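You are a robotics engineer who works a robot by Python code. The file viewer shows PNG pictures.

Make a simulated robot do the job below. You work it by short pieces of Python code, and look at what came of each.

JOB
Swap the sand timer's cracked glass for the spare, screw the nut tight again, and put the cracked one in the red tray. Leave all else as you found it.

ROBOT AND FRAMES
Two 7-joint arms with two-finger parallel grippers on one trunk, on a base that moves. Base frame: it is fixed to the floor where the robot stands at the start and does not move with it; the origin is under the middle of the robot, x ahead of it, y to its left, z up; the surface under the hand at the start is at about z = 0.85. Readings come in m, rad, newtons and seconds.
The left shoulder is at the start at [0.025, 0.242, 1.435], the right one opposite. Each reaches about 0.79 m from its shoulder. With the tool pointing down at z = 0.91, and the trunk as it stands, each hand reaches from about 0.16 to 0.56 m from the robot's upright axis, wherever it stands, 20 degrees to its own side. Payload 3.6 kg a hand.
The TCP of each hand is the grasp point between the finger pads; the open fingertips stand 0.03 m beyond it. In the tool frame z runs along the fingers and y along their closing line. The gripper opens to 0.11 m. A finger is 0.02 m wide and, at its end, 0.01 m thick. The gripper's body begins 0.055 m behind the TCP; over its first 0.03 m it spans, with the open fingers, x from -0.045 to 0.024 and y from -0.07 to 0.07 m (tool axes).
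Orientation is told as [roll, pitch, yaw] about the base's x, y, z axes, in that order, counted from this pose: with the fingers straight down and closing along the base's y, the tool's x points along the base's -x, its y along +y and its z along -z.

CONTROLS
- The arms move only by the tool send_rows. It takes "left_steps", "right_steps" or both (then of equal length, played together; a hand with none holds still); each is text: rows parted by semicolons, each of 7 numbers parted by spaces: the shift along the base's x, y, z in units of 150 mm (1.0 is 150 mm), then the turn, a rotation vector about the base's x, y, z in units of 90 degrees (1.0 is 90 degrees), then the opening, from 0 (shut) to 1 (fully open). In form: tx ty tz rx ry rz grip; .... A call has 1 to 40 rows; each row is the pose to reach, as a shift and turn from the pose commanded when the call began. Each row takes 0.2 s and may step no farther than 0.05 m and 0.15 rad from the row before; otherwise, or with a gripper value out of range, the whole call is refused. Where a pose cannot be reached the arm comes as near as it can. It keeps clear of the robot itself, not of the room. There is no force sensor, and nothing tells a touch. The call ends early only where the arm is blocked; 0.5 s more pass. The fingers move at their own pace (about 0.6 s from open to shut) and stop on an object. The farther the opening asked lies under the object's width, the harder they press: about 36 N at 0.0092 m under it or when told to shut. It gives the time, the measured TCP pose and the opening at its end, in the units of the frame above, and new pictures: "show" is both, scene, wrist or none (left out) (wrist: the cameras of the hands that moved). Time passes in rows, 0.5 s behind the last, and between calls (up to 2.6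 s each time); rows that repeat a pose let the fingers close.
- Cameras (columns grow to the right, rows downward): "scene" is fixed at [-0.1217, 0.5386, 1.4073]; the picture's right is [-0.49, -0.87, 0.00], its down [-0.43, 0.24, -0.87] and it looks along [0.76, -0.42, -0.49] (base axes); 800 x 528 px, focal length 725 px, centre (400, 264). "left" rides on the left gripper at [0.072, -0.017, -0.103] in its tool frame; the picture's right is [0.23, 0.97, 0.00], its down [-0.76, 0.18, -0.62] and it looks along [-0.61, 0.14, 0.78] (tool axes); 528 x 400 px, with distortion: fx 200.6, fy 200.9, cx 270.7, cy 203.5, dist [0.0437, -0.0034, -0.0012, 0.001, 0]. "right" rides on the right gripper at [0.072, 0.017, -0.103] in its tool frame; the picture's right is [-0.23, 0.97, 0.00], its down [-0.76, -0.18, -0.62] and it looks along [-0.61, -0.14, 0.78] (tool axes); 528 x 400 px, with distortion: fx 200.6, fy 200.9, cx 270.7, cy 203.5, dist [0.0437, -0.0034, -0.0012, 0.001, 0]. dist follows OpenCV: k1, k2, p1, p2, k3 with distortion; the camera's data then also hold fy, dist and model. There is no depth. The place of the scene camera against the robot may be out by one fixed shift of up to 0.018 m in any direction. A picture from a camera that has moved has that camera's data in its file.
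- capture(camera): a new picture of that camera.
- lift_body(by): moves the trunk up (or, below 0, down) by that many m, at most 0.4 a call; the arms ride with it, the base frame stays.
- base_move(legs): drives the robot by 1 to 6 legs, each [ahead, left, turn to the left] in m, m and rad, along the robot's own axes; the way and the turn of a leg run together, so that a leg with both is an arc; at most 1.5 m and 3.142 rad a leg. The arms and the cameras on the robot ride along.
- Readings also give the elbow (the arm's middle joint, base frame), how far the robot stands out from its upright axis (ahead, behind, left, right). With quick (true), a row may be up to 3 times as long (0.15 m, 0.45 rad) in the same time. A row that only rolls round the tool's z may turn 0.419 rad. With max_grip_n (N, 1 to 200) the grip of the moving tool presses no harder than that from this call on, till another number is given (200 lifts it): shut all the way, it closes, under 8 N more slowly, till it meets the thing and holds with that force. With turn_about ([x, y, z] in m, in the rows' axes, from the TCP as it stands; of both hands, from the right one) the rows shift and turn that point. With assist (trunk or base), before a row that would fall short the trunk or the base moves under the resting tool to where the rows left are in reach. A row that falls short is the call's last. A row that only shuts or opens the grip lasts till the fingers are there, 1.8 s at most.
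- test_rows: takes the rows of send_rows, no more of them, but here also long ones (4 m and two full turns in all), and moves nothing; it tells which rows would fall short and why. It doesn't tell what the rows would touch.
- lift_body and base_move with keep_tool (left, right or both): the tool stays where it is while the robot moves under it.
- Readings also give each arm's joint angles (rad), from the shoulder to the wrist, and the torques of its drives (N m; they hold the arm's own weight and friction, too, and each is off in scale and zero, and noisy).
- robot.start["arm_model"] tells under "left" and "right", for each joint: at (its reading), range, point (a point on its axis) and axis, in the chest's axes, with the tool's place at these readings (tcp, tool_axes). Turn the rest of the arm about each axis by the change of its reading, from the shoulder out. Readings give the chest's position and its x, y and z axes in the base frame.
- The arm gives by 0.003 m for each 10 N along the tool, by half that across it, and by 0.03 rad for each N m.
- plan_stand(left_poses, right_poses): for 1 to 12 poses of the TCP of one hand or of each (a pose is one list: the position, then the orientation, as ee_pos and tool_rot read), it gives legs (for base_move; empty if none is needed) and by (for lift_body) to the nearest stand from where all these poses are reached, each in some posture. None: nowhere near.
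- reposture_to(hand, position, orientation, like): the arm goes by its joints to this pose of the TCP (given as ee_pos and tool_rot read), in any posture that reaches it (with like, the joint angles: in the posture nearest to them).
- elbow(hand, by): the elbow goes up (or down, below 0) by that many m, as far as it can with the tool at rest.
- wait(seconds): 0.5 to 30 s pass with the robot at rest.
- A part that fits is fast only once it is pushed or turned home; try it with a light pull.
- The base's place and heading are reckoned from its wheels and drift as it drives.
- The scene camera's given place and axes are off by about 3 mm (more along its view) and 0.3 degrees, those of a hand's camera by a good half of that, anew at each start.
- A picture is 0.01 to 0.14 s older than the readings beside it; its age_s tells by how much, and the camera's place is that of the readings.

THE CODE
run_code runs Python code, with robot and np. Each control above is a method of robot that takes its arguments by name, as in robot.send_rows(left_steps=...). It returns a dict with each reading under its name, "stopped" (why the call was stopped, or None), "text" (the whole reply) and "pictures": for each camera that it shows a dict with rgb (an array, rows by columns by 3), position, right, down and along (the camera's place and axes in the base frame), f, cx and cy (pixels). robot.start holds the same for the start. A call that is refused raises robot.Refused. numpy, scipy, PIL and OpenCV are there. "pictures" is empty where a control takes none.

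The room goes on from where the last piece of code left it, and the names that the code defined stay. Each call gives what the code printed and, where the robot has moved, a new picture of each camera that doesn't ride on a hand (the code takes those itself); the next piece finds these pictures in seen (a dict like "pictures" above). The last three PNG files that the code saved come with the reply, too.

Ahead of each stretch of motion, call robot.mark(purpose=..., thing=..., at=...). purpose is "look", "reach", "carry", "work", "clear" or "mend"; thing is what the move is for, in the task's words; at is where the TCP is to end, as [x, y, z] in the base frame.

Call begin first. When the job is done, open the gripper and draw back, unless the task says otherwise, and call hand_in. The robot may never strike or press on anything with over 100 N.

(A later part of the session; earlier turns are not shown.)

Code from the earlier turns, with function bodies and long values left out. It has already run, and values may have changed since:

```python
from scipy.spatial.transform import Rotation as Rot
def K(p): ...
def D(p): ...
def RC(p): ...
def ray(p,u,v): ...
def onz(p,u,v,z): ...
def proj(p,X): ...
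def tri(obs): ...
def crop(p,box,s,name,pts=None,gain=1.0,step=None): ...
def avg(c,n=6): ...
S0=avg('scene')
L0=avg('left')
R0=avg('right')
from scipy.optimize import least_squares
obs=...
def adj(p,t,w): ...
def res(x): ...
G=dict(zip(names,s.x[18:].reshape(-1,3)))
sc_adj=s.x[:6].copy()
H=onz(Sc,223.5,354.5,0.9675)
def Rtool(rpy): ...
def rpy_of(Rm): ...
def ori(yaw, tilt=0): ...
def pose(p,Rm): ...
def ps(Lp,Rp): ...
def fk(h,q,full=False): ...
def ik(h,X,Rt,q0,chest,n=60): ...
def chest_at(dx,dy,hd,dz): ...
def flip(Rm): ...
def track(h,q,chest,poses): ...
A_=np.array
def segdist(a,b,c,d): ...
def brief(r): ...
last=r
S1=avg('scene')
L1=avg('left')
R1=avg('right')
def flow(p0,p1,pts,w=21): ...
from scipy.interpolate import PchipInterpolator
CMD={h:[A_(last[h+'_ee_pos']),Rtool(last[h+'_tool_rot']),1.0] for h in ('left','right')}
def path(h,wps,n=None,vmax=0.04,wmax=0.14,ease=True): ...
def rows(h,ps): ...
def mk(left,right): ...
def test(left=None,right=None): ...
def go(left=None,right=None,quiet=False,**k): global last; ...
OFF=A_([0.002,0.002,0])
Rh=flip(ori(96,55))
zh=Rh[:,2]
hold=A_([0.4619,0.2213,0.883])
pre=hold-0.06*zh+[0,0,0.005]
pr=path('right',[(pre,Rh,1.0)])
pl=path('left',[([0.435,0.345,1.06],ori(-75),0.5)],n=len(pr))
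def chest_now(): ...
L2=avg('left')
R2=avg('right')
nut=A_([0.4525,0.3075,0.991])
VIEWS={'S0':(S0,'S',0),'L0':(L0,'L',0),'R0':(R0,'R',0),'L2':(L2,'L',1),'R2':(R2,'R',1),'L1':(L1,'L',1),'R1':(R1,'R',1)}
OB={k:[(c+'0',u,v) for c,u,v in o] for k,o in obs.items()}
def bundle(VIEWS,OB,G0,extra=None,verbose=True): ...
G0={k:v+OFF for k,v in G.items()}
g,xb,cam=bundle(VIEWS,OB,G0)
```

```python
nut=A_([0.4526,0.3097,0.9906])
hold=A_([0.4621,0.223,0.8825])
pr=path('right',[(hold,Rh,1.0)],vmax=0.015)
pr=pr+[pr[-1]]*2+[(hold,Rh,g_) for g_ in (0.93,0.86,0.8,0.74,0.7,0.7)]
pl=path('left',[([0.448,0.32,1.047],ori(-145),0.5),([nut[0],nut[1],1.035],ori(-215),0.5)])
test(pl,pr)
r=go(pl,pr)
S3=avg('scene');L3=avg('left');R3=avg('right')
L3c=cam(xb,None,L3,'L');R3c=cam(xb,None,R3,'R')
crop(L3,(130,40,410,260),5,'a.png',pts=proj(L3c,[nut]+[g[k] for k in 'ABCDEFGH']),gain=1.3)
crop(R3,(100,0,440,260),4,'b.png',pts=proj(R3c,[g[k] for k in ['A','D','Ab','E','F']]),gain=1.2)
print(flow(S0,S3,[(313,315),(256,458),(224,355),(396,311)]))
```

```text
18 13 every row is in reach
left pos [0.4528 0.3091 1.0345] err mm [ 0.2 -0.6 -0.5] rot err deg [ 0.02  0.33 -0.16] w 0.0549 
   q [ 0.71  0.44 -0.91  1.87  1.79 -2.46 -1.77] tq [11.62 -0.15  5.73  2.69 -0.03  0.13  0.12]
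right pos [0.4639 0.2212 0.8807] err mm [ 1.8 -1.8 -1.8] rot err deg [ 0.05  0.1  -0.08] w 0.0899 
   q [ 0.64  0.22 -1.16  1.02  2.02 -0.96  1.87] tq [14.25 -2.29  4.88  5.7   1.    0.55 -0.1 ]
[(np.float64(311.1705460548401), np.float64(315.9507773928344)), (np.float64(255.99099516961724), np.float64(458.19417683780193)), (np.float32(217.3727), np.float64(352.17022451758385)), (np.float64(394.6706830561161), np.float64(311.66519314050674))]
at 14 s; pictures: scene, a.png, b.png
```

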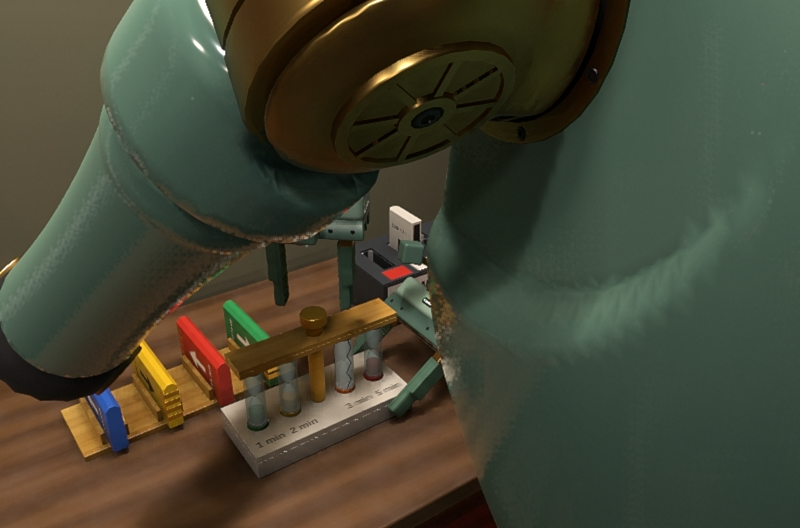

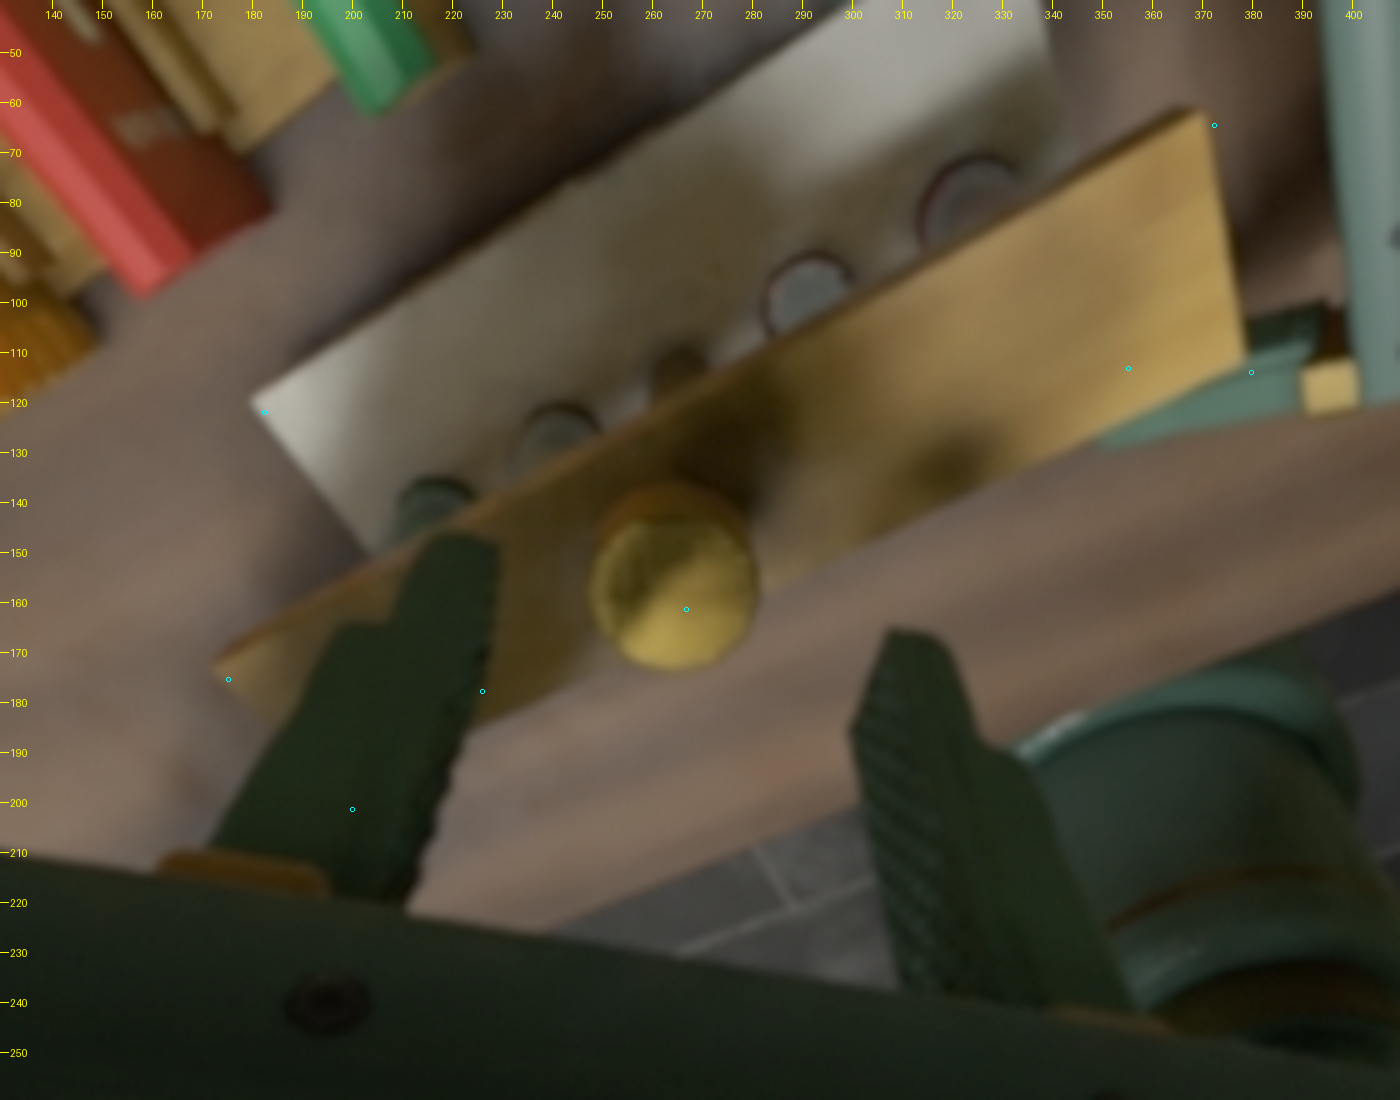

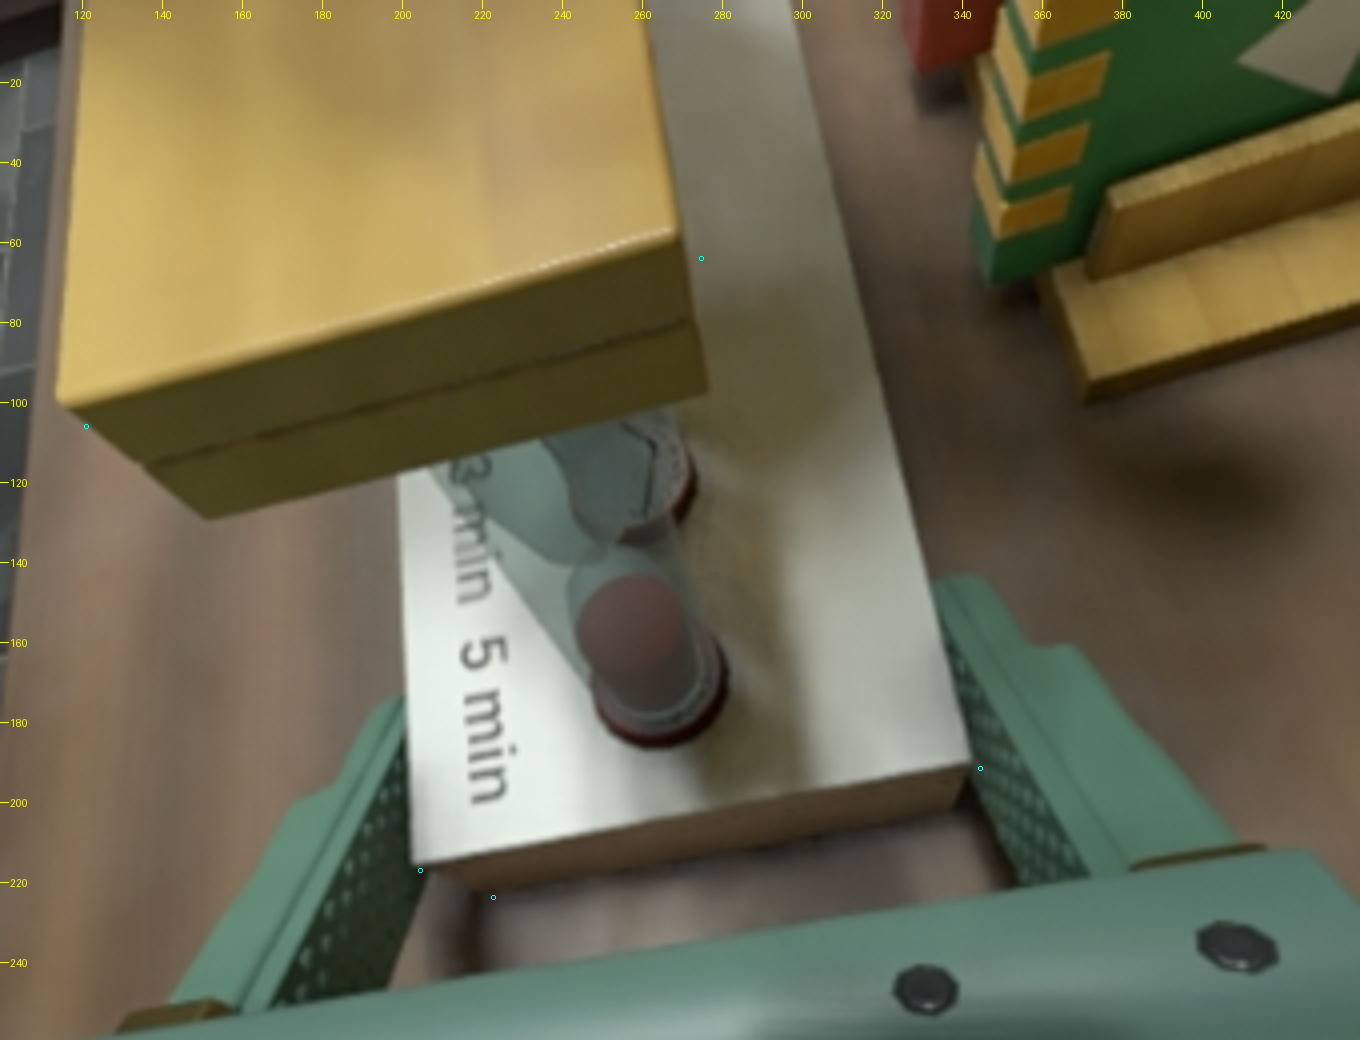

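```python
VIEWS['L3']=(L3,'L',1);VIEWS['R3']=(R3,'R',1)
for k,(u,v) in dict(C=(179,119.7),H=(171.5,173.3),F=(370,62),E=(379,111),N=(264.3,158.3)).items(): OB[k].append(('L3',u,v))
for k,(u,v) in dict(A=(202.5,215.3),D=(342.5,190),Ab=(219.5,222.5),E=(113,100),F=(269,56.5)).items(): OB[k].append(('R3',u,v))
g,xb,cam=bundle(VIEWS,OB,g)
print('bar centre',(g['E']+g['F']+g['G']+g['H'])/4)
def toolcam(c,p,x=None):
    """the hand camera in the tool frame, from a picture taken at the last readings"""
    h={'L':'left','R':'right'}[c];Rt=Rtool(last[h+'_tool_rot']);t=A_(last[h+'_ee_pos'])
    q=dict(p);q['position']=Rt.T@(p['position']-t)
    for k in ('right','down','along'): q[k]=Rt.T@p[k]
    return q
TL0=toolcam('L',L3);TL=toolcam('L',cam(xb,None,L3,'L'));TR0=toolcam('R',R3);TR=toolcam('R',cam(xb,None,R3,'R'))
for t in (TL0,TL,TR0,TR): print(t['position'],t['right'],t['down'],t['along'])
w=0.0549/2
pts=[[a,b,z] for a in (-0.01,0.01) for b in (-w,w) for z in (0.03,0.02,0.0)]
crop(L3,(200,125,335,225),10,'a.png',pts=proj(TL,pts),gain=1.9)
print('nut in tool',[onz(TL,264.3,158.3,z) for z in (0.042,0.044,0.046)])
```

```text
cost 26.19260857706921 
 [[-0.008  -0.0035 -0.0101 -0.0037  0.0013 -0.0019]
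 [ 0.0016  0.0015  0.0013 -0.0011  0.0021  0.0018]
 [ 0.0018 -0.      0.0004  0.0009  0.0013  0.0012]] odo [ 0.0016  0.0026 -0.0014]
S0 [-0.  0.  0.  0. -0.  0.]
L0 [-0.0001  0.0001  0.0003  0.0003 -0.0004  0.0004]
R0 [ 0.0001 -0.      0.0001  0.0014  0.0006 -0.0012]
L2 [ 0.0001 -0.0007  0.0002 -0.0003  0.0006 -0.001 ]
R2 [0.0001 0.0006 0.0006 0.0012 0.0006 0.0001]
L1 [-0.0005  0.0004 -0.      0.0017  0.0005 -0.0005]
R1 [ 0.0004 -0.0001 -0.0001  0.0001 -0.0005 -0.0007]
L3 [-0.0007 -0.     -0.0005 -0.001   0.0012  0.001 ]
R3 [ 0.0007 -0.0003 -0.0005 -0.0006 -0.0024  0.0006]
A [0.419  0.2111 0.8796] [('S0', [-0.1, -0.1]), ('L0', [0.2, 0.3]), ('R0', [0.0, 0.1]), ('L2', [-1.2, -0.6]), ('R2', [0.1, 0.1]), ('L1', [0.2, 0.2]), ('R1', [0.2, 0.2]), ('R3', [-0.3, 0.2])]
B [0.3998 0.3995 0.8796] [('S0', [0.0, -0.2]), ('L0', [0.3, -0.2]), ('L2', [0.0, 0.0]), ('L1', [0.3, 0.1])]
C [0.489  0.4087 0.8797] [('S0', [0.0, 0.1]), ('L0', [0.1, -0.3]), ('L2', [0.2, 0.2]), ('L1', [0.1, -0.1]), ('L3', [0.3, -0.0])]
D [0.508  0.2202 0.8796] [('S0', [-0.2, 0.2]), ('R0', [-0.1, 0.3]), ('R2', [-0.0, 0.1]), ('R3', [0.0, -0.1])]
E [0.4457 0.2166 0.9672] [('S0', [0.1, 0.1]), ('L0', [-0.3, -0.1]), ('R0', [0.1, 0.4]), ('L2', [0.8, -0.1]), ('R2', [0.1, 0.3]), ('L1', [-0.3, -0.2]), ('R1', [-0.1, -0.1]), ('L3', [-0.6, 0.5]), ('R3', [0.0, -0.0])]
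F [0.4811 0.2204 0.9672] [('S0', [0.0, 0.8]), ('R0', [-0.0, -0.2]), ('R2', [-0.0, -0.3]), ('L3', [0.2, -0.5]), ('R3', [-0.0, 0.0])]
G [0.4262 0.3991 0.9672] [('S0', [-0.1, 0.1]), ('L0', [-0.1, 0.2]), ('L2', [0.0, 0.1])]
Ab [0.4189 0.2115 0.8517] [('S0', [0.9, -0.3]), ('R0', [-0.1, -0.3]), ('R2', [-0.4, -0.2]), ('R3', [0.7, -0.0])]
k1 [ 0.4912 -0.1248  0.8768] [('S0', [0.1, 0.5]), ('R0', [0.0, 0.5])]
k2 [ 0.5354 -0.1759  0.8767] [('S0', [0.2, -0.3]), ('R0', [0.3, -0.2])]
k1b [ 0.4944 -0.1277  0.8517] [('S0', [-0.3, -0.4]), ('R0', [-0.3, -0.6])]
H [0.4618 0.4028 0.9671] [('S0', [-0.2, -0.8]), ('L2', [-0.2, -0.3]), ('L3', [0.2, 0.1])]
N [0.4537 0.3098 0.9902] [('S0', [-0.2, 0.4]), ('L2', [-0.1, 0.5]), ('L3', [-0.0, 0.1])]
bar centre [0.4537 0.3098 0.9672]
[ 0.0731 -0.0159 -0.1028] [ 0.2285  0.9735 -0.0017] [-0.7623  0.1778 -0.6224] [-0.6056  0.1435  0.7828]
[ 0.0715 -0.0139 -0.1028] [ 0.2284  0.9735 -0.0045] [-0.762   0.1759 -0.6232] [-0.606   0.1458  0.7821]
[ 0.0732  0.0154 -0.1023] [-0.228   0.9737  0.0003] [-0.7609 -0.178  -0.624 ] [-0.6074 -0.1424  0.7815]
[ 0.0726  0.017  -0.102 ] [-0.2281  0.9736 -0.0015] [-0.7612 -0.1793 -0.6232] [-0.6069 -0.141   0.7821]
nut in tool [array([ 0.0021, -0.0021,  0.042 ]), array([ 0.0011, -0.0019,  0.044 ]), array([ 0.0002, -0.0018,  0.046 ])]
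at 14 s; pictures: a.png
```

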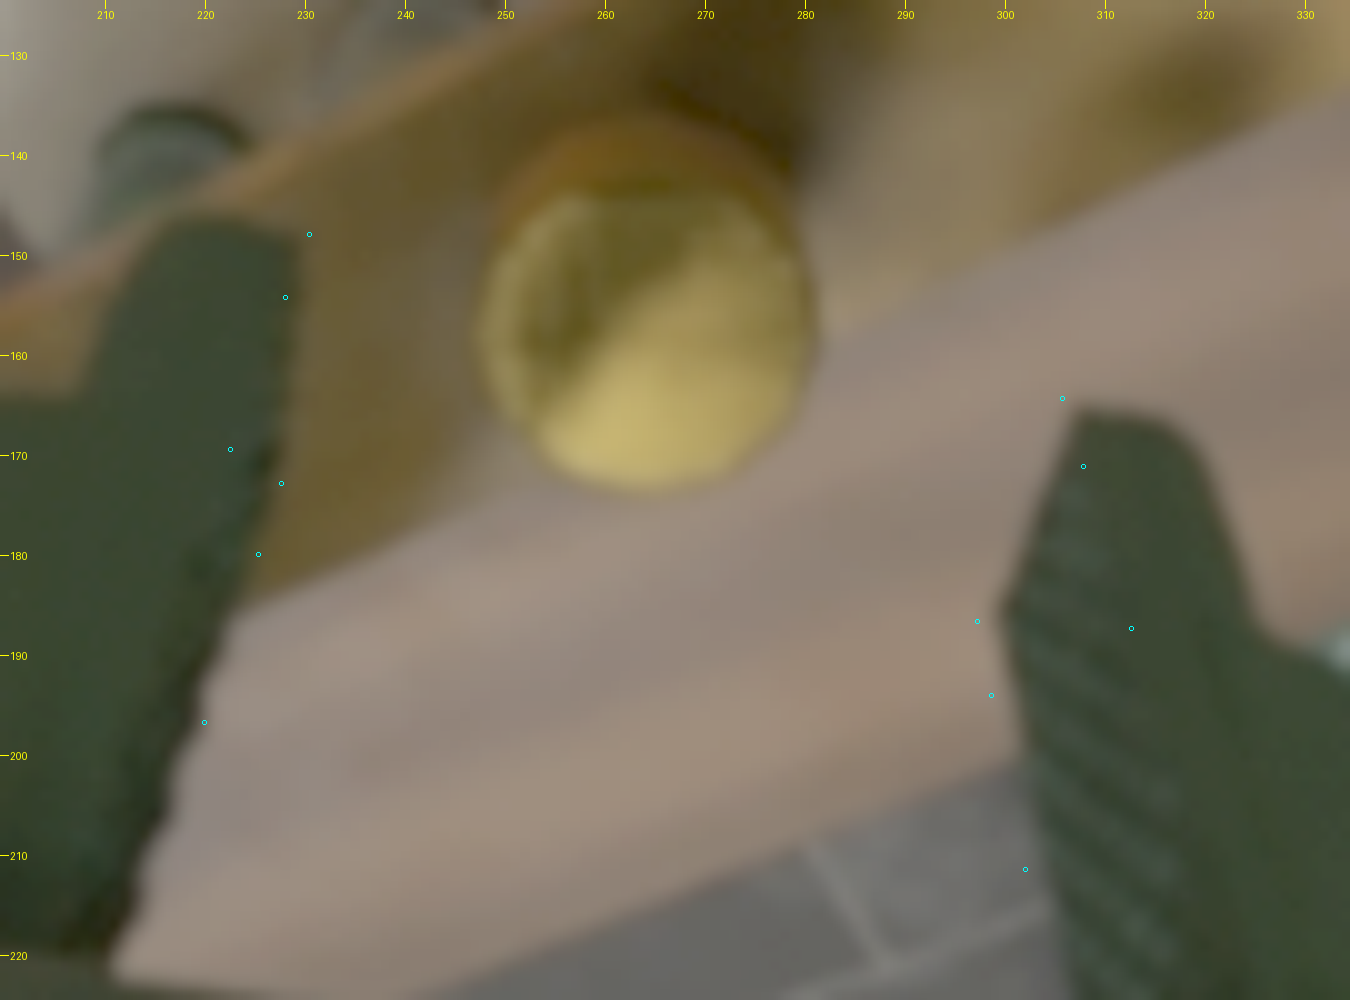

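```python
TL['position']=A_([0.0713,-0.0142,-0.1028])
def tq(h,n=12):
    v=[]
    for i in range(n):
        r=robot.capture(camera=h)
        if h+'_joint torques' not in r: return None
        v.append(r[h+'_joint torques'])
    return np.mean(v,0).round(3),np.std(v,0).round(3)
print('free',tq('left'))
NX=A_([0.4545,0.3106]);zg=1.003;yaw=-215
P3=lambda z,xy=None:A_([*(NX if xy is None else xy),z])
robot.mark(purpose='reach',thing='nut',at=P3(zg).tolist())
pl=[(P3(1.025),ori(yaw),0.46),(P3(1.011),ori(yaw),0.42),(P3(zg),ori(yaw),0.38),(P3(zg),ori(yaw),0.3),(P3(zg),ori(yaw),0.2),(P3(zg),ori(yaw),0.0)]
r=go(pl)
print('gripped',tq('left'))
S4=avg('scene');L4=avg('left')
def circ(z,r_,c=(0,0),n=24): return [[c[0]+r_*np.cos(a),c[1]+r_*np.sin(a),z] for a in np.linspace(0,2*np.pi,n,endpoint=False)]
crop(L4,(210,120,330,230),10,'a.png',pts=proj(TL,circ(0.0125,0.013)),gain=1.7)
crop(S4,(270,260,370,360),10,'b.png',gain=1.7)
```

```text
free None
left pos [0.4551 0.3111 1.0016] err mm [ 0.6  0.5 -1.4] rot err deg [0.06 0.38 0.19] w 0.0265 
   q [ 0.63  0.41 -0.87  1.81  1.63 -2.38 -1.91] tq [11.33 -0.47  5.32  3.04 -0.32  0.04  0.14]
gripped None
at 16 s; pictures: scene, a.png, b.png
```

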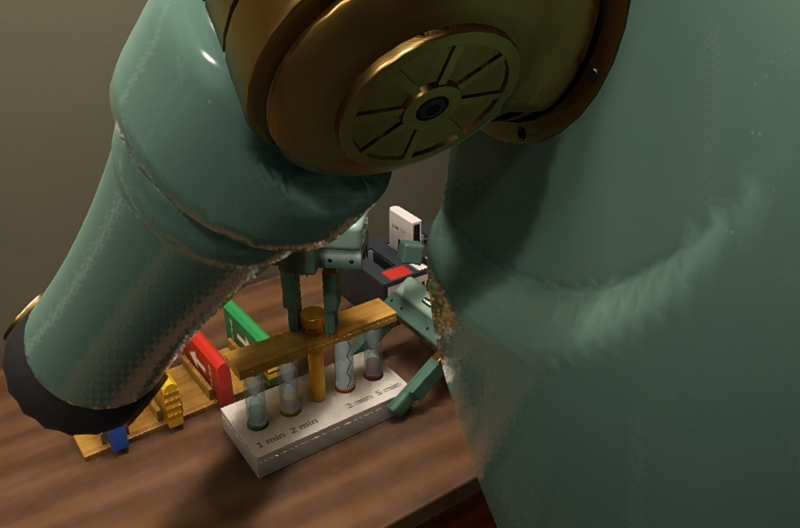

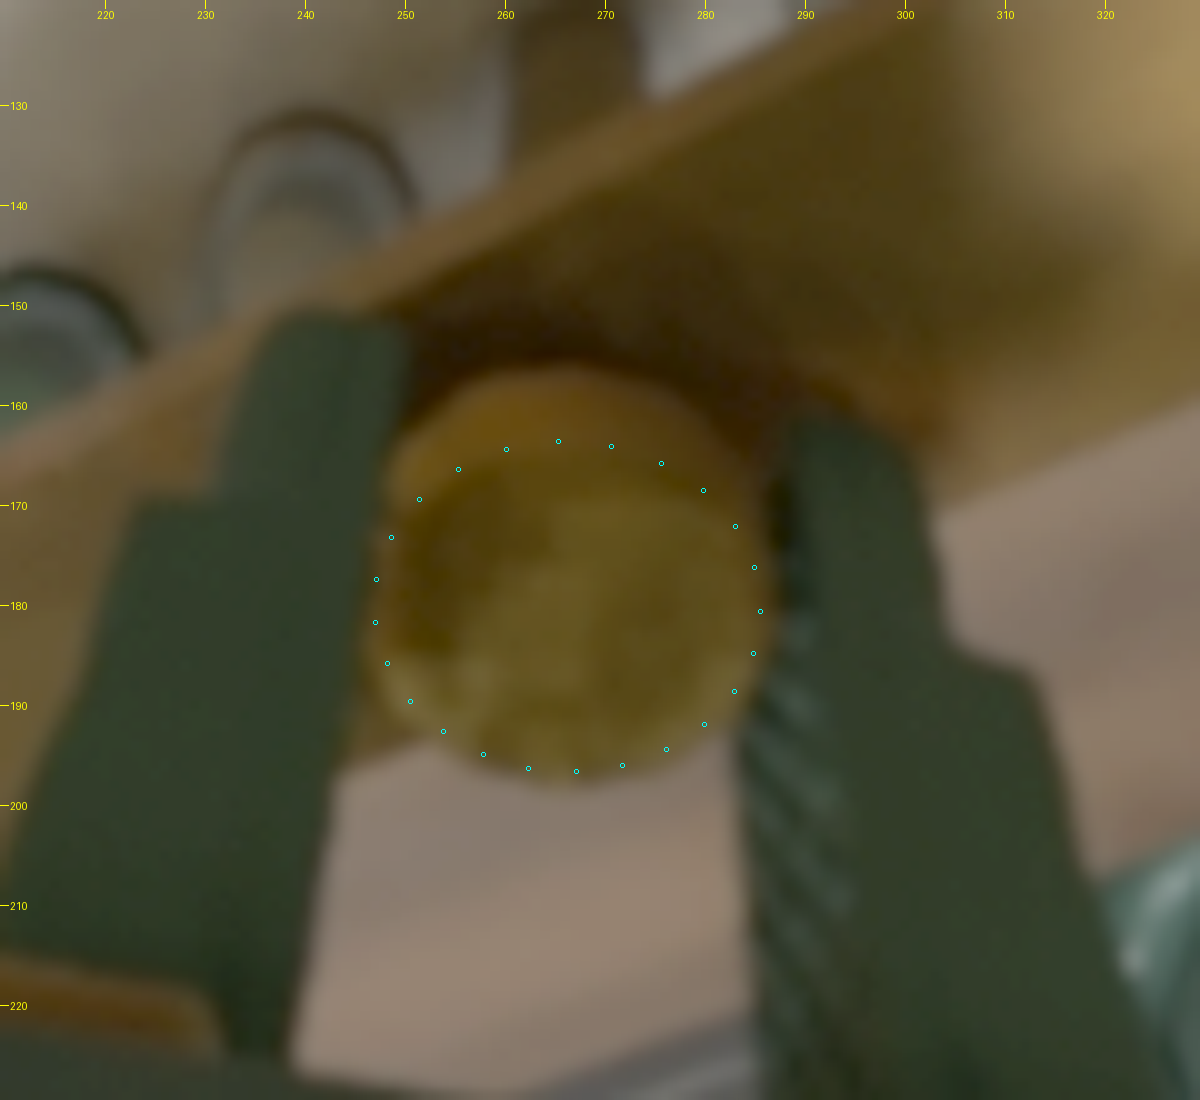

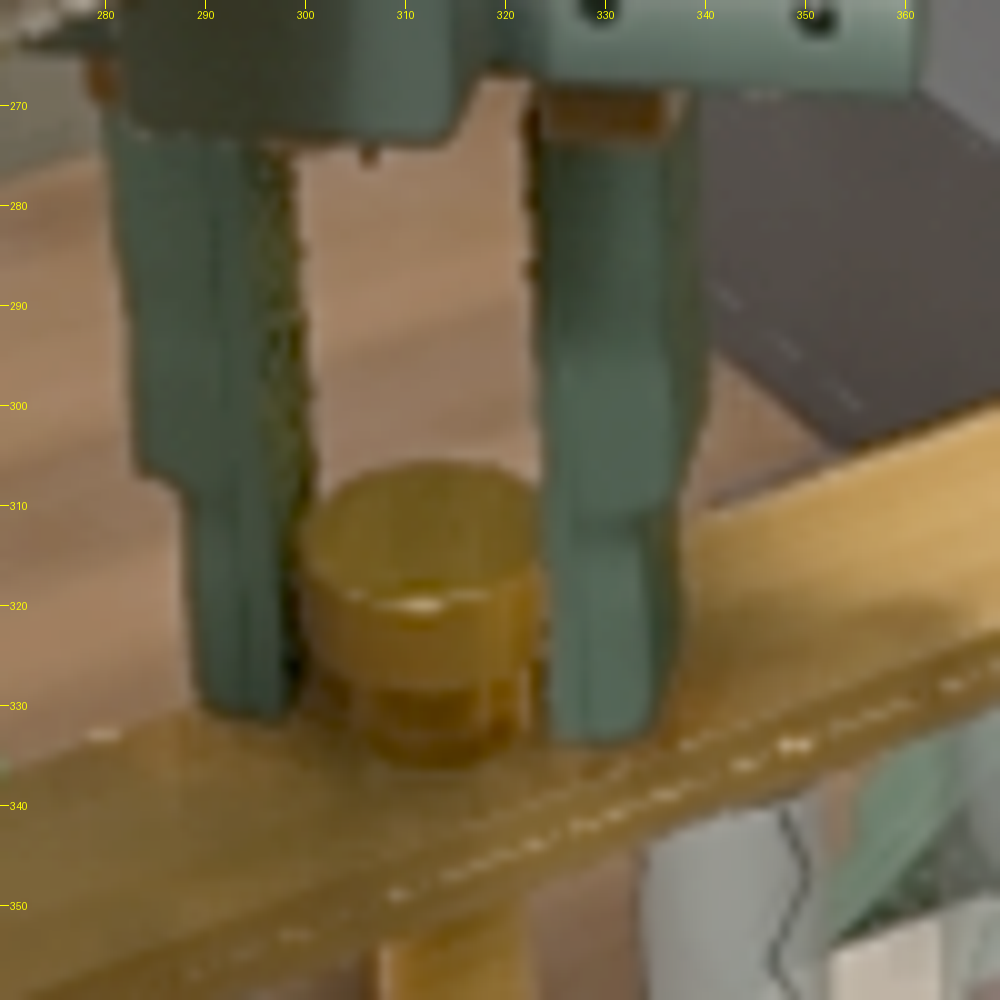

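```python
def roll(y0,y1,z0,z1,grip,step=22,xy=None):
    n=int(np.ceil(abs(y1-y0)/step-1e-9))
    return [(P3(z0+(z1-z0)*f,xy),ori(y0+(y1-y0)*f),grip) for f in np.linspace(0,1,n+1)[1:]]
robot.mark(purpose='work',thing='nut',at=P3(zg).tolist())
r=go(roll(-215,-195,zg,zg,0,step=7))
print('right tq',r['right_joint torques'])
S5=avg('scene',3);print(flow(S4,S5,[(256,458),(240,372),(390,311)]))
if not r['stopped']:
    p=roll(-195,45,zg,zg+0.0015,0,step=8)
    test(p)
```

```text
left pos [0.455  0.3112 1.0017] err mm [ 0.5  0.6 -1.3] rot err deg [-0.14  0.16  0.07] w 0.0265 
   q [ 0.63  0.41 -0.87  1.82  1.63 -2.37 -1.57] tq [11.51 -0.02  5.5   2.92 -0.28  0.16  0.14]
right tq [13.75, -2.9, 4.53, 5.7, 1.24, 0.21, -0.06]
[(np.float64(255.98174129240215), np.float64(458.05260394513607)), (np.float64(240.04626705497503), np.float64(372.0317547619343)), (np.float64(389.97429093532264), np.float64(310.9713239558041))]
30 0 left hand would fall short: row 23, 24, 25, 26, 27, 28, 29, 30 (row 23: joint 6, 7 at its end (1 is at the shoulder); short by 0.002 m and 1.553 rad; another posture of the arm reaches the last pose; with assist the robot looks for a place from which the rows are in reach)
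at 17 s; pictures: scene
```

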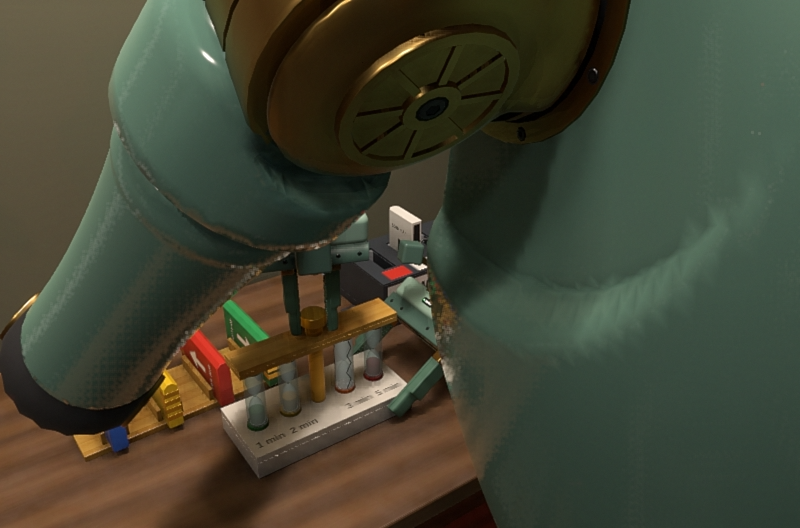

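```python
def rows(h,ps):
    p0,R0_,_=CMD[h];prev=np.zeros(3);out=[]
    for p,R_,g_ in ps:
        rv=Rot.from_matrix(R_@R0_.T).as_rotvec();a=np.linalg.norm(rv)
        if a>1e-6:
            alt=rv*(a-2*np.pi)/a
            if np.linalg.norm(alt-prev)<np.linalg.norm(rv-prev): rv=alt
        prev=rv
        out.append(' '.join('%.5f'%x for x in list((p-p0)/0.15)+list(rv/(np.pi/2))+[min(1,max(0,g_))]))
    return '; '.join(out)
for stp in (8,20):
    try: test(roll(-195,45,zg,zg+0.0015,0,step=stp))
    except Exception as e: print(stp,e)
```

```text
30 0 every row is in reach
12 0 every row is in reach
at 17 s; pictures: scene
```

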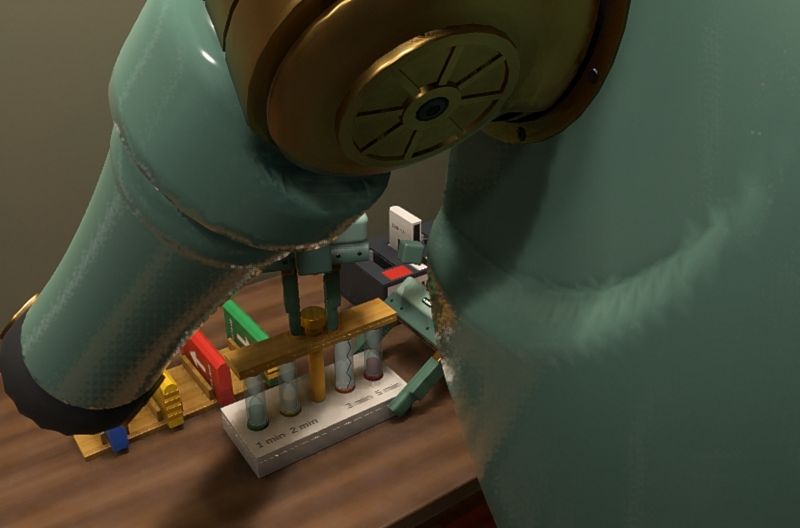

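```python
r=go(roll(-195,45,zg,zg+0.0015,0,step=16))
print('right tq',r['right_joint torques'],r['right_ee_pos'])
S6=avg('scene');L6=avg('left');print(flow(S4,S6,[(256,458),(240,372),(390,311)]))
crop(L6,(210,120,330,230),8,'a.png',pts=proj(TL,circ(0.0115,0.0135)),gain=1.7)
crop(S6,(270,260,370,360),10,'b.png',gain=1.7)
```

```text
left pos [0.4548 0.3097 1.0029] err mm [ 0.3 -0.9 -1.6] rot err deg [-0.    0.24  0.03] w 0.0265 
   q [ 0.7   0.46 -0.98  1.82  1.64 -2.26  2.62] tq [12.18  0.14  7.34  3.2  -0.47  0.1   0.08]
right tq [13.65, -2.66, 4.42, 5.21, 1.15, -0.05, -0.22] [0.4641, 0.2212, 0.8808]
[(np.float64(256.04245579987764), np.float64(457.99825035757385)), (np.float64(240.04644775763154), np.float64(371.90324229002)), (np.float64(389.85640212893486), np.float64(310.8246576786041))]
at 21 s; pictures: scene, a.png, b.png
```

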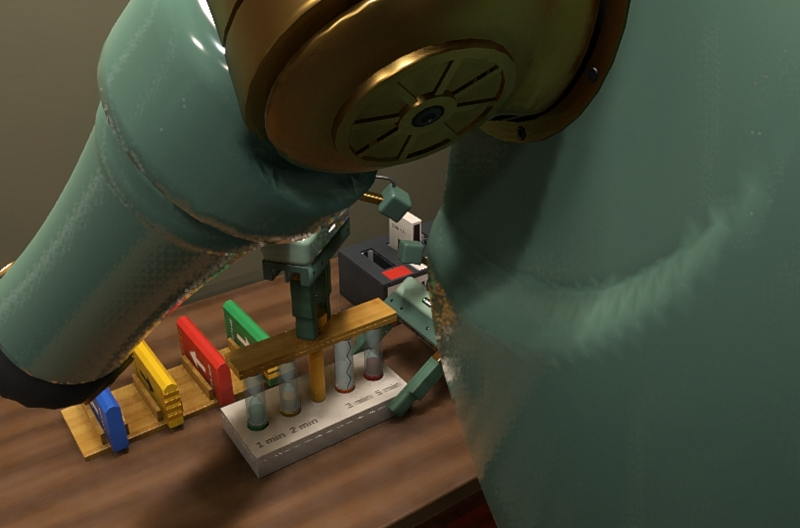

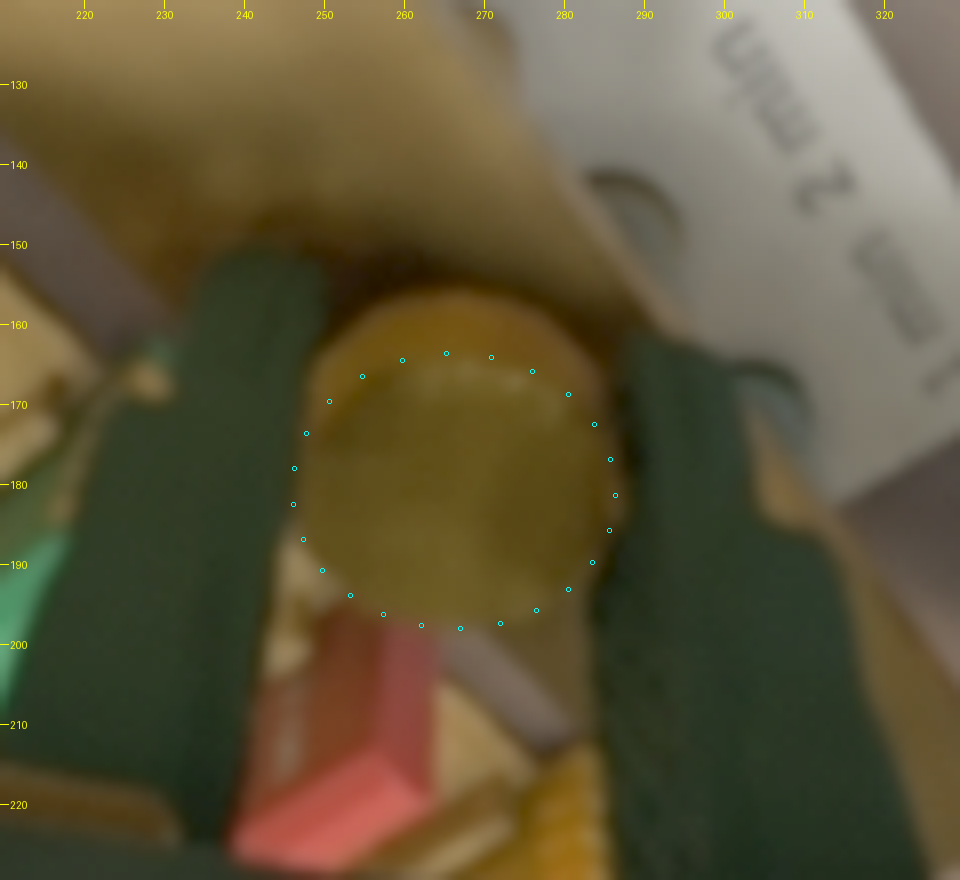

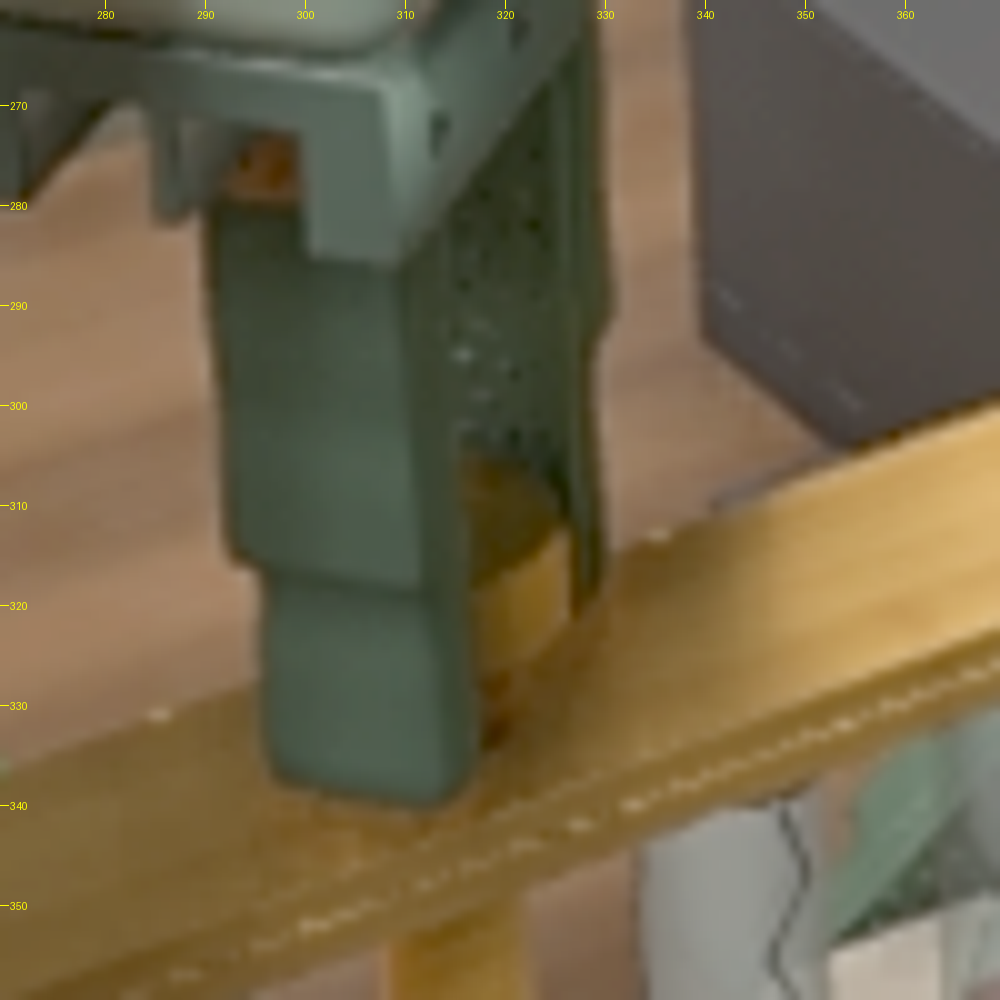

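```python
r=go([(P3(zg+0.0037),ori(45),0)])
S7=avg('scene');print(flow(S6,S7,[(256,458),(240,372),(390,311),(305,325),(320,318)],w=15))
```

```text
left pos [0.4551 0.3105 1.0034] err mm [ 0.6 -0.1 -3.3] rot err deg [-0.    0.49  0.03] w 0.0265 
   q [ 0.71  0.46 -0.98  1.81  1.64 -2.27  2.62] tq [14.38 -1.22  7.85  3.86 -0.32 -0.02  0.06]
[(np.float64(255.86327847838402), np.float64(457.84711860120296)), (np.float64(239.81598007678986), np.float64(371.80811604857445)), (np.float64(389.60740730166435), np.float64(310.76716431975365)), (np.float64(304.73023092746735), np.float64(324.85239666700363)), (np.float64(319.7883138656616), np.float64(317.46814754605293))]
at 21 s; pictures: scene
```

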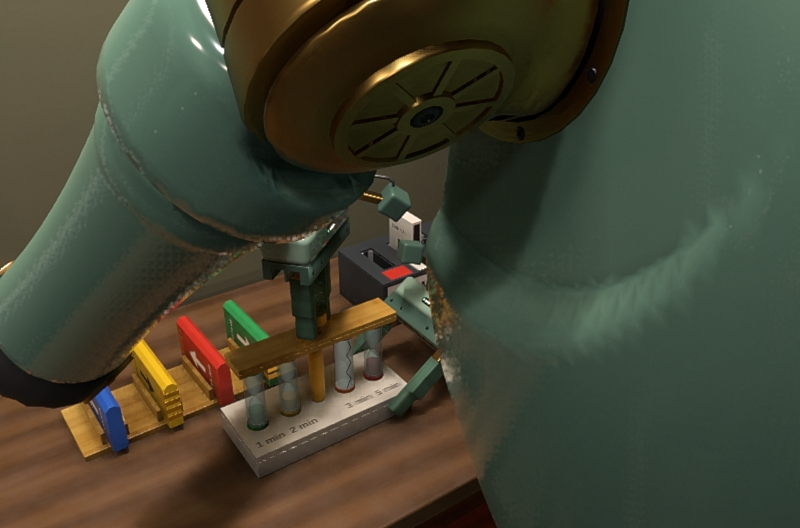

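```python
turned=260
def stroke_off(zgrip,y_from,y0,y1,rise=0.0016,pull=0.0015):
    p=[(P3(zgrip),ori(y_from),0.2),(P3(zgrip),ori(y_from),0.37)]
    p+=roll(y_from,y0,zgrip,zgrip,0.37,step=23)
    p+=[(P3(zgrip),ori(y0),0.36),(P3(zgrip),ori(y0),0.0)]
    p+=roll(y0,y1,zgrip,zgrip+rise+pull,0,step=20)
    return p
p=stroke_off(zg+0.0013,45,-245,45)
test(p)
r=go(p);turned+=290
S8=avg('scene');L8=avg('left');print(flow(S6,S8,[(256,458),(240,372),(390,311),(305,325),(320,318)],w=15))
crop(L8,(210,120,330,230),8,'a.png',pts=proj(TL,circ(0.0115,0.0135)),gain=1.7)
crop(S8,(270,260,370,360),10,'b.png',gain=1.7)
```

```text
32 0 every row is in reach
left pos [0.4554 0.3098 1.0045] err mm [ 0.9 -0.8 -2.9] rot err deg [-0.04  0.28  0.32] w 0.0265 
   q [ 0.72  0.47 -1.    1.82  1.64 -2.24  2.62] tq [14.67 -0.62  8.42  3.96 -0.31  0.03  0.07]
[(np.float64(256.39814606308937), np.float64(457.89840357750654)), (np.float64(240.04042957350612), np.float64(371.9097077175975)), (np.float64(389.69711524248123), np.float64(310.799592718482)), (np.float64(303.7089624106884), np.float64(324.1171375736594)), (np.float64(320.06417390704155), np.float64(317.06529953330755))]
at 28 s; pictures: scene, a.png, b.png
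```

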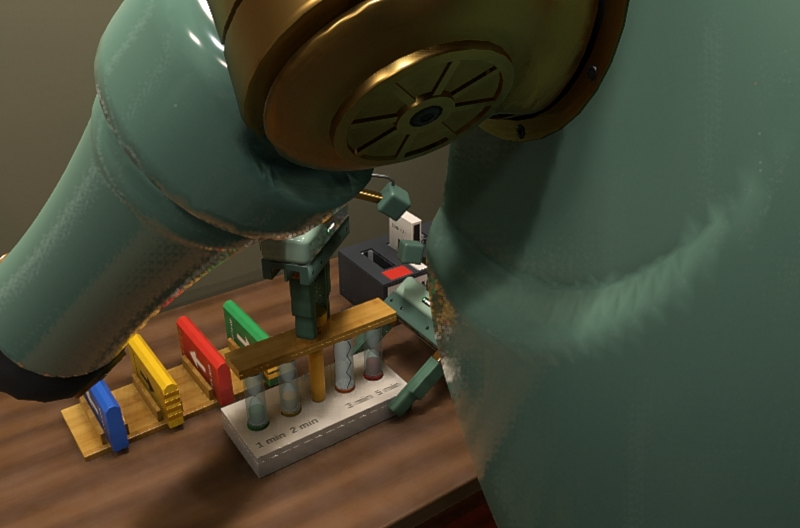

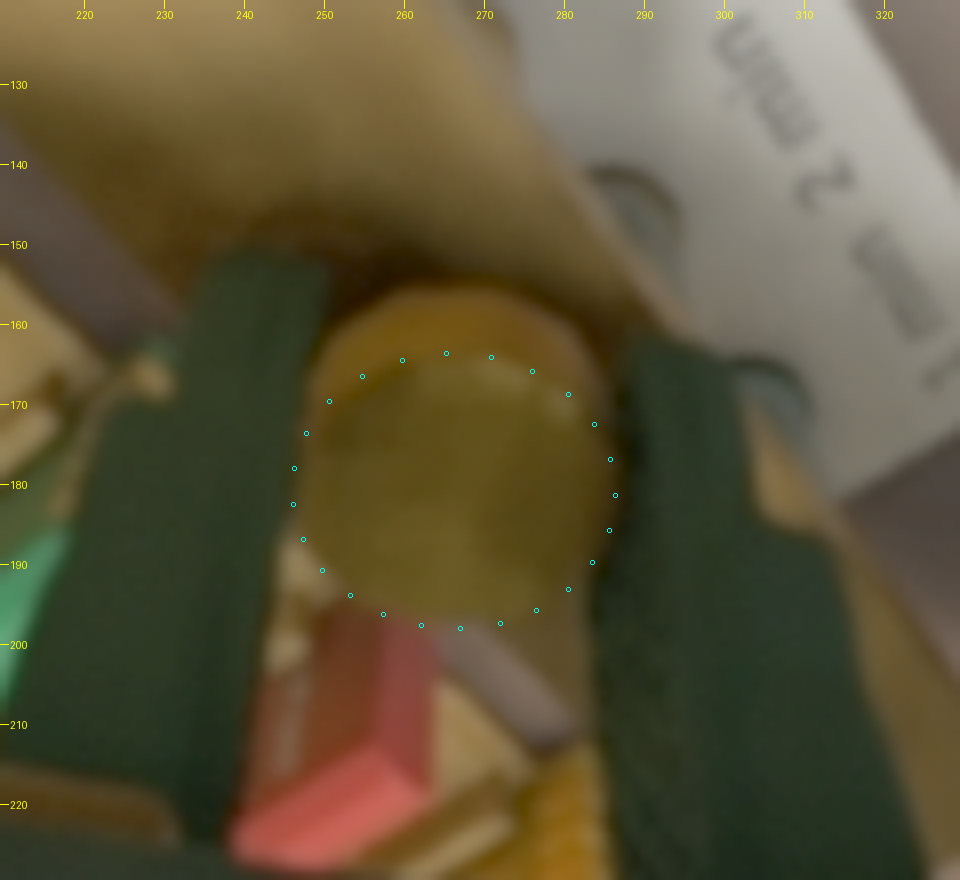

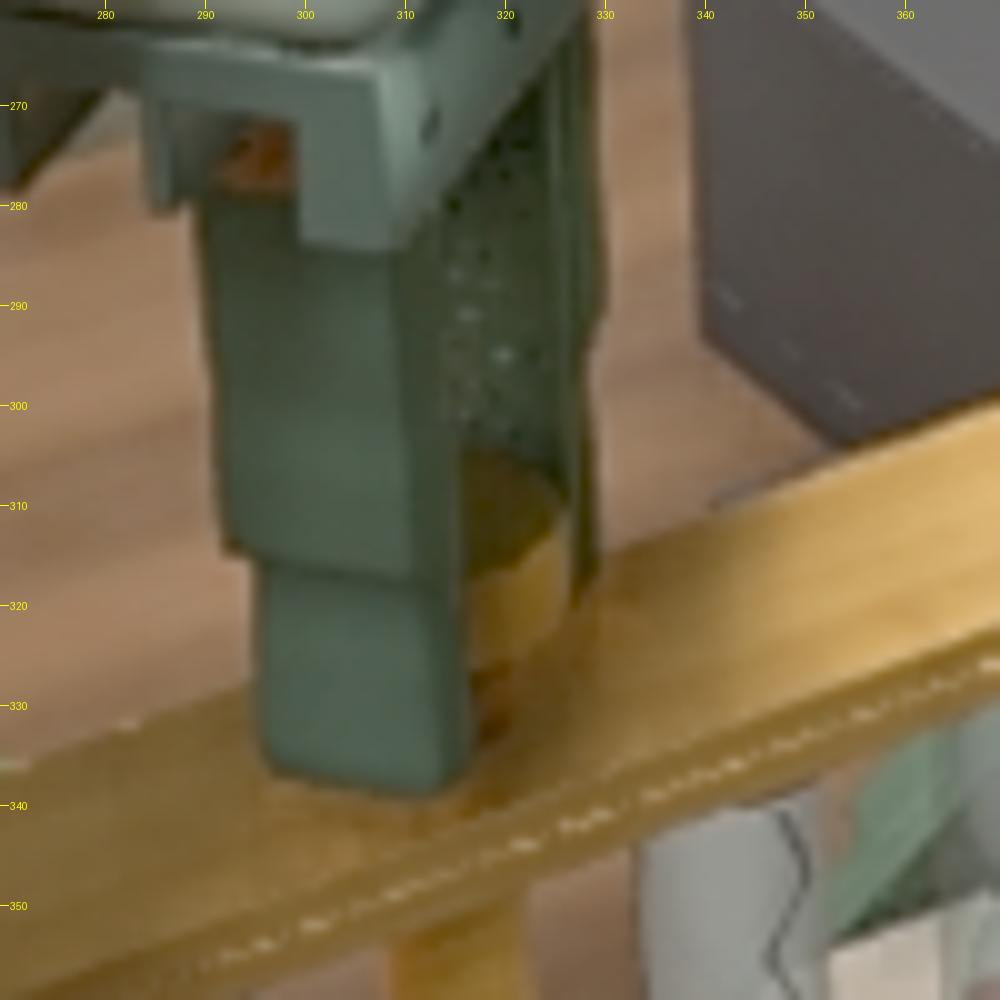

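```python
p=stroke_off(zg+0.0024,45,-245,45,rise=0.0012,pull=0.002)
r=go(p);turned+=290
S9=avg('scene');L9=avg('left');print(flow(S8,S9,[(256,458),(240,372),(390,311),(305,325),(320,318)],w=15))
crop(S9,(270,260,370,360),10,'b.png',gain=1.7)
```

```text
left pos [0.455  0.3098 1.0065] err mm [ 0.5 -0.8 -2.1] rot err deg [ 0.28  0.2  -0.02] w 0.0265 
   q [ 0.74  0.48 -1.02  1.82  1.65 -2.24  2.63] tq [13.66 -0.52  8.02  3.76 -0.17  0.16  0.08]
[(np.float64(256.12765300273895), np.float64(458.2144985049963)), (np.float64(240.14421552419662), np.float64(372.0902146920562)), (np.float64(390.4032999575138), np.float64(311.2428554445505)), (np.float64(304.29896715283394), np.float64(323.79598550498486)), (np.float64(320.2808718383312), np.float64(317.44737458229065))]
at 36 s; pictures: scene, b.png
```

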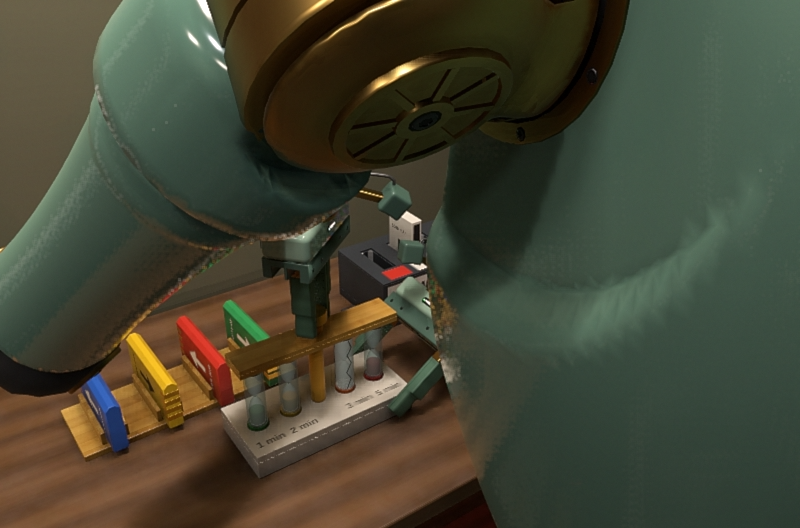

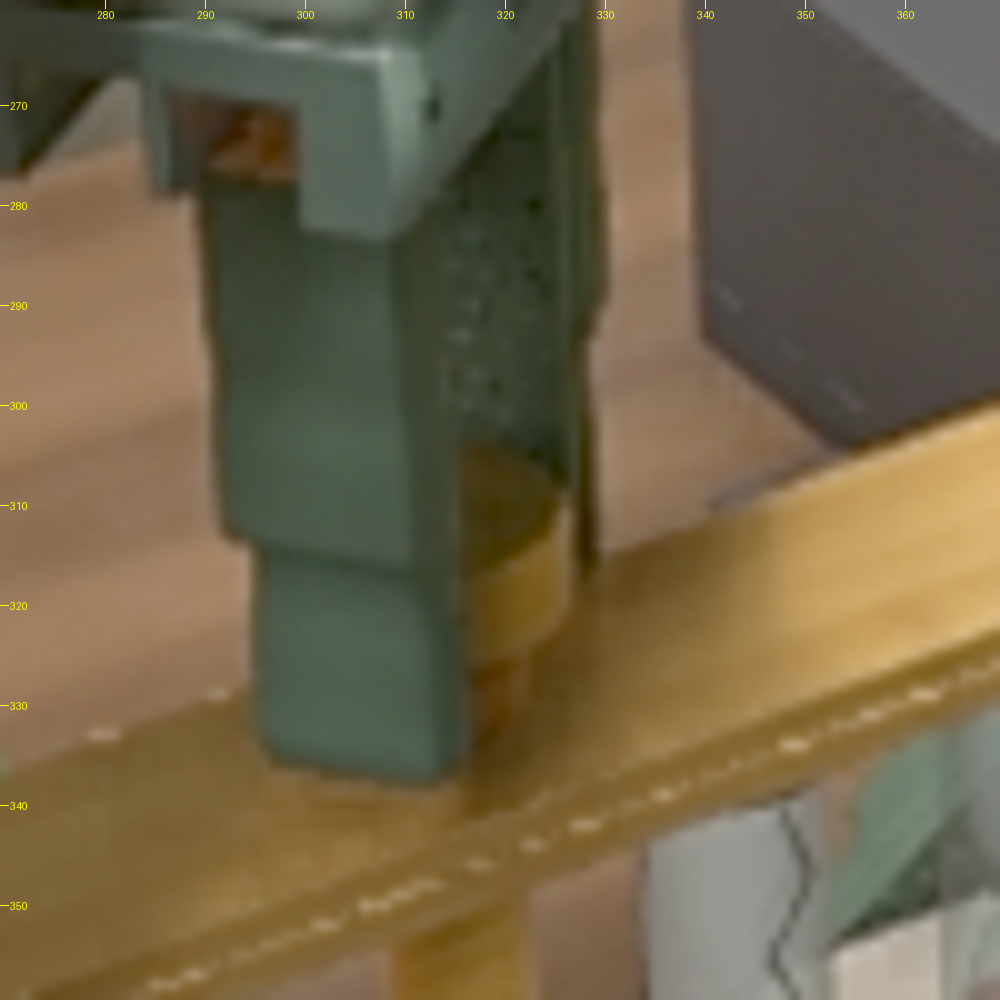

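```python
r=go([(P3(zg+0.0076),ori(45),0)])
S10=avg('scene');print(flow(S9,S10,[(256,458),(240,372),(390,311),(305,325),(320,318)],w=15))
crop(S10,(270,260,370,360),10,'b.png',gain=1.7)
```

```text
left pos [0.455  0.31   1.0065] err mm [ 0.5 -0.6 -4.1] rot err deg [ 0.2  -0.04 -0.08] w 0.0265 
   q [ 0.74  0.48 -1.02  1.83  1.65 -2.24  2.63] tq [14.17 -1.35  8.16  4.82  0.51  0.24  0.12]
[(np.float64(255.92081086337566), np.float64(458.04277596250176)), (np.float64(239.89411453157663), np.float64(372.0512967891991)), (np.float64(389.8709309399128), np.float64(311.00087059050566)), (np.float64(304.9961059887428), np.float64(324.99416891345754)), (np.float64(319.8935789242387), np.float64(317.9805421717465))]
at 36 s; pictures: scene, b.png
```

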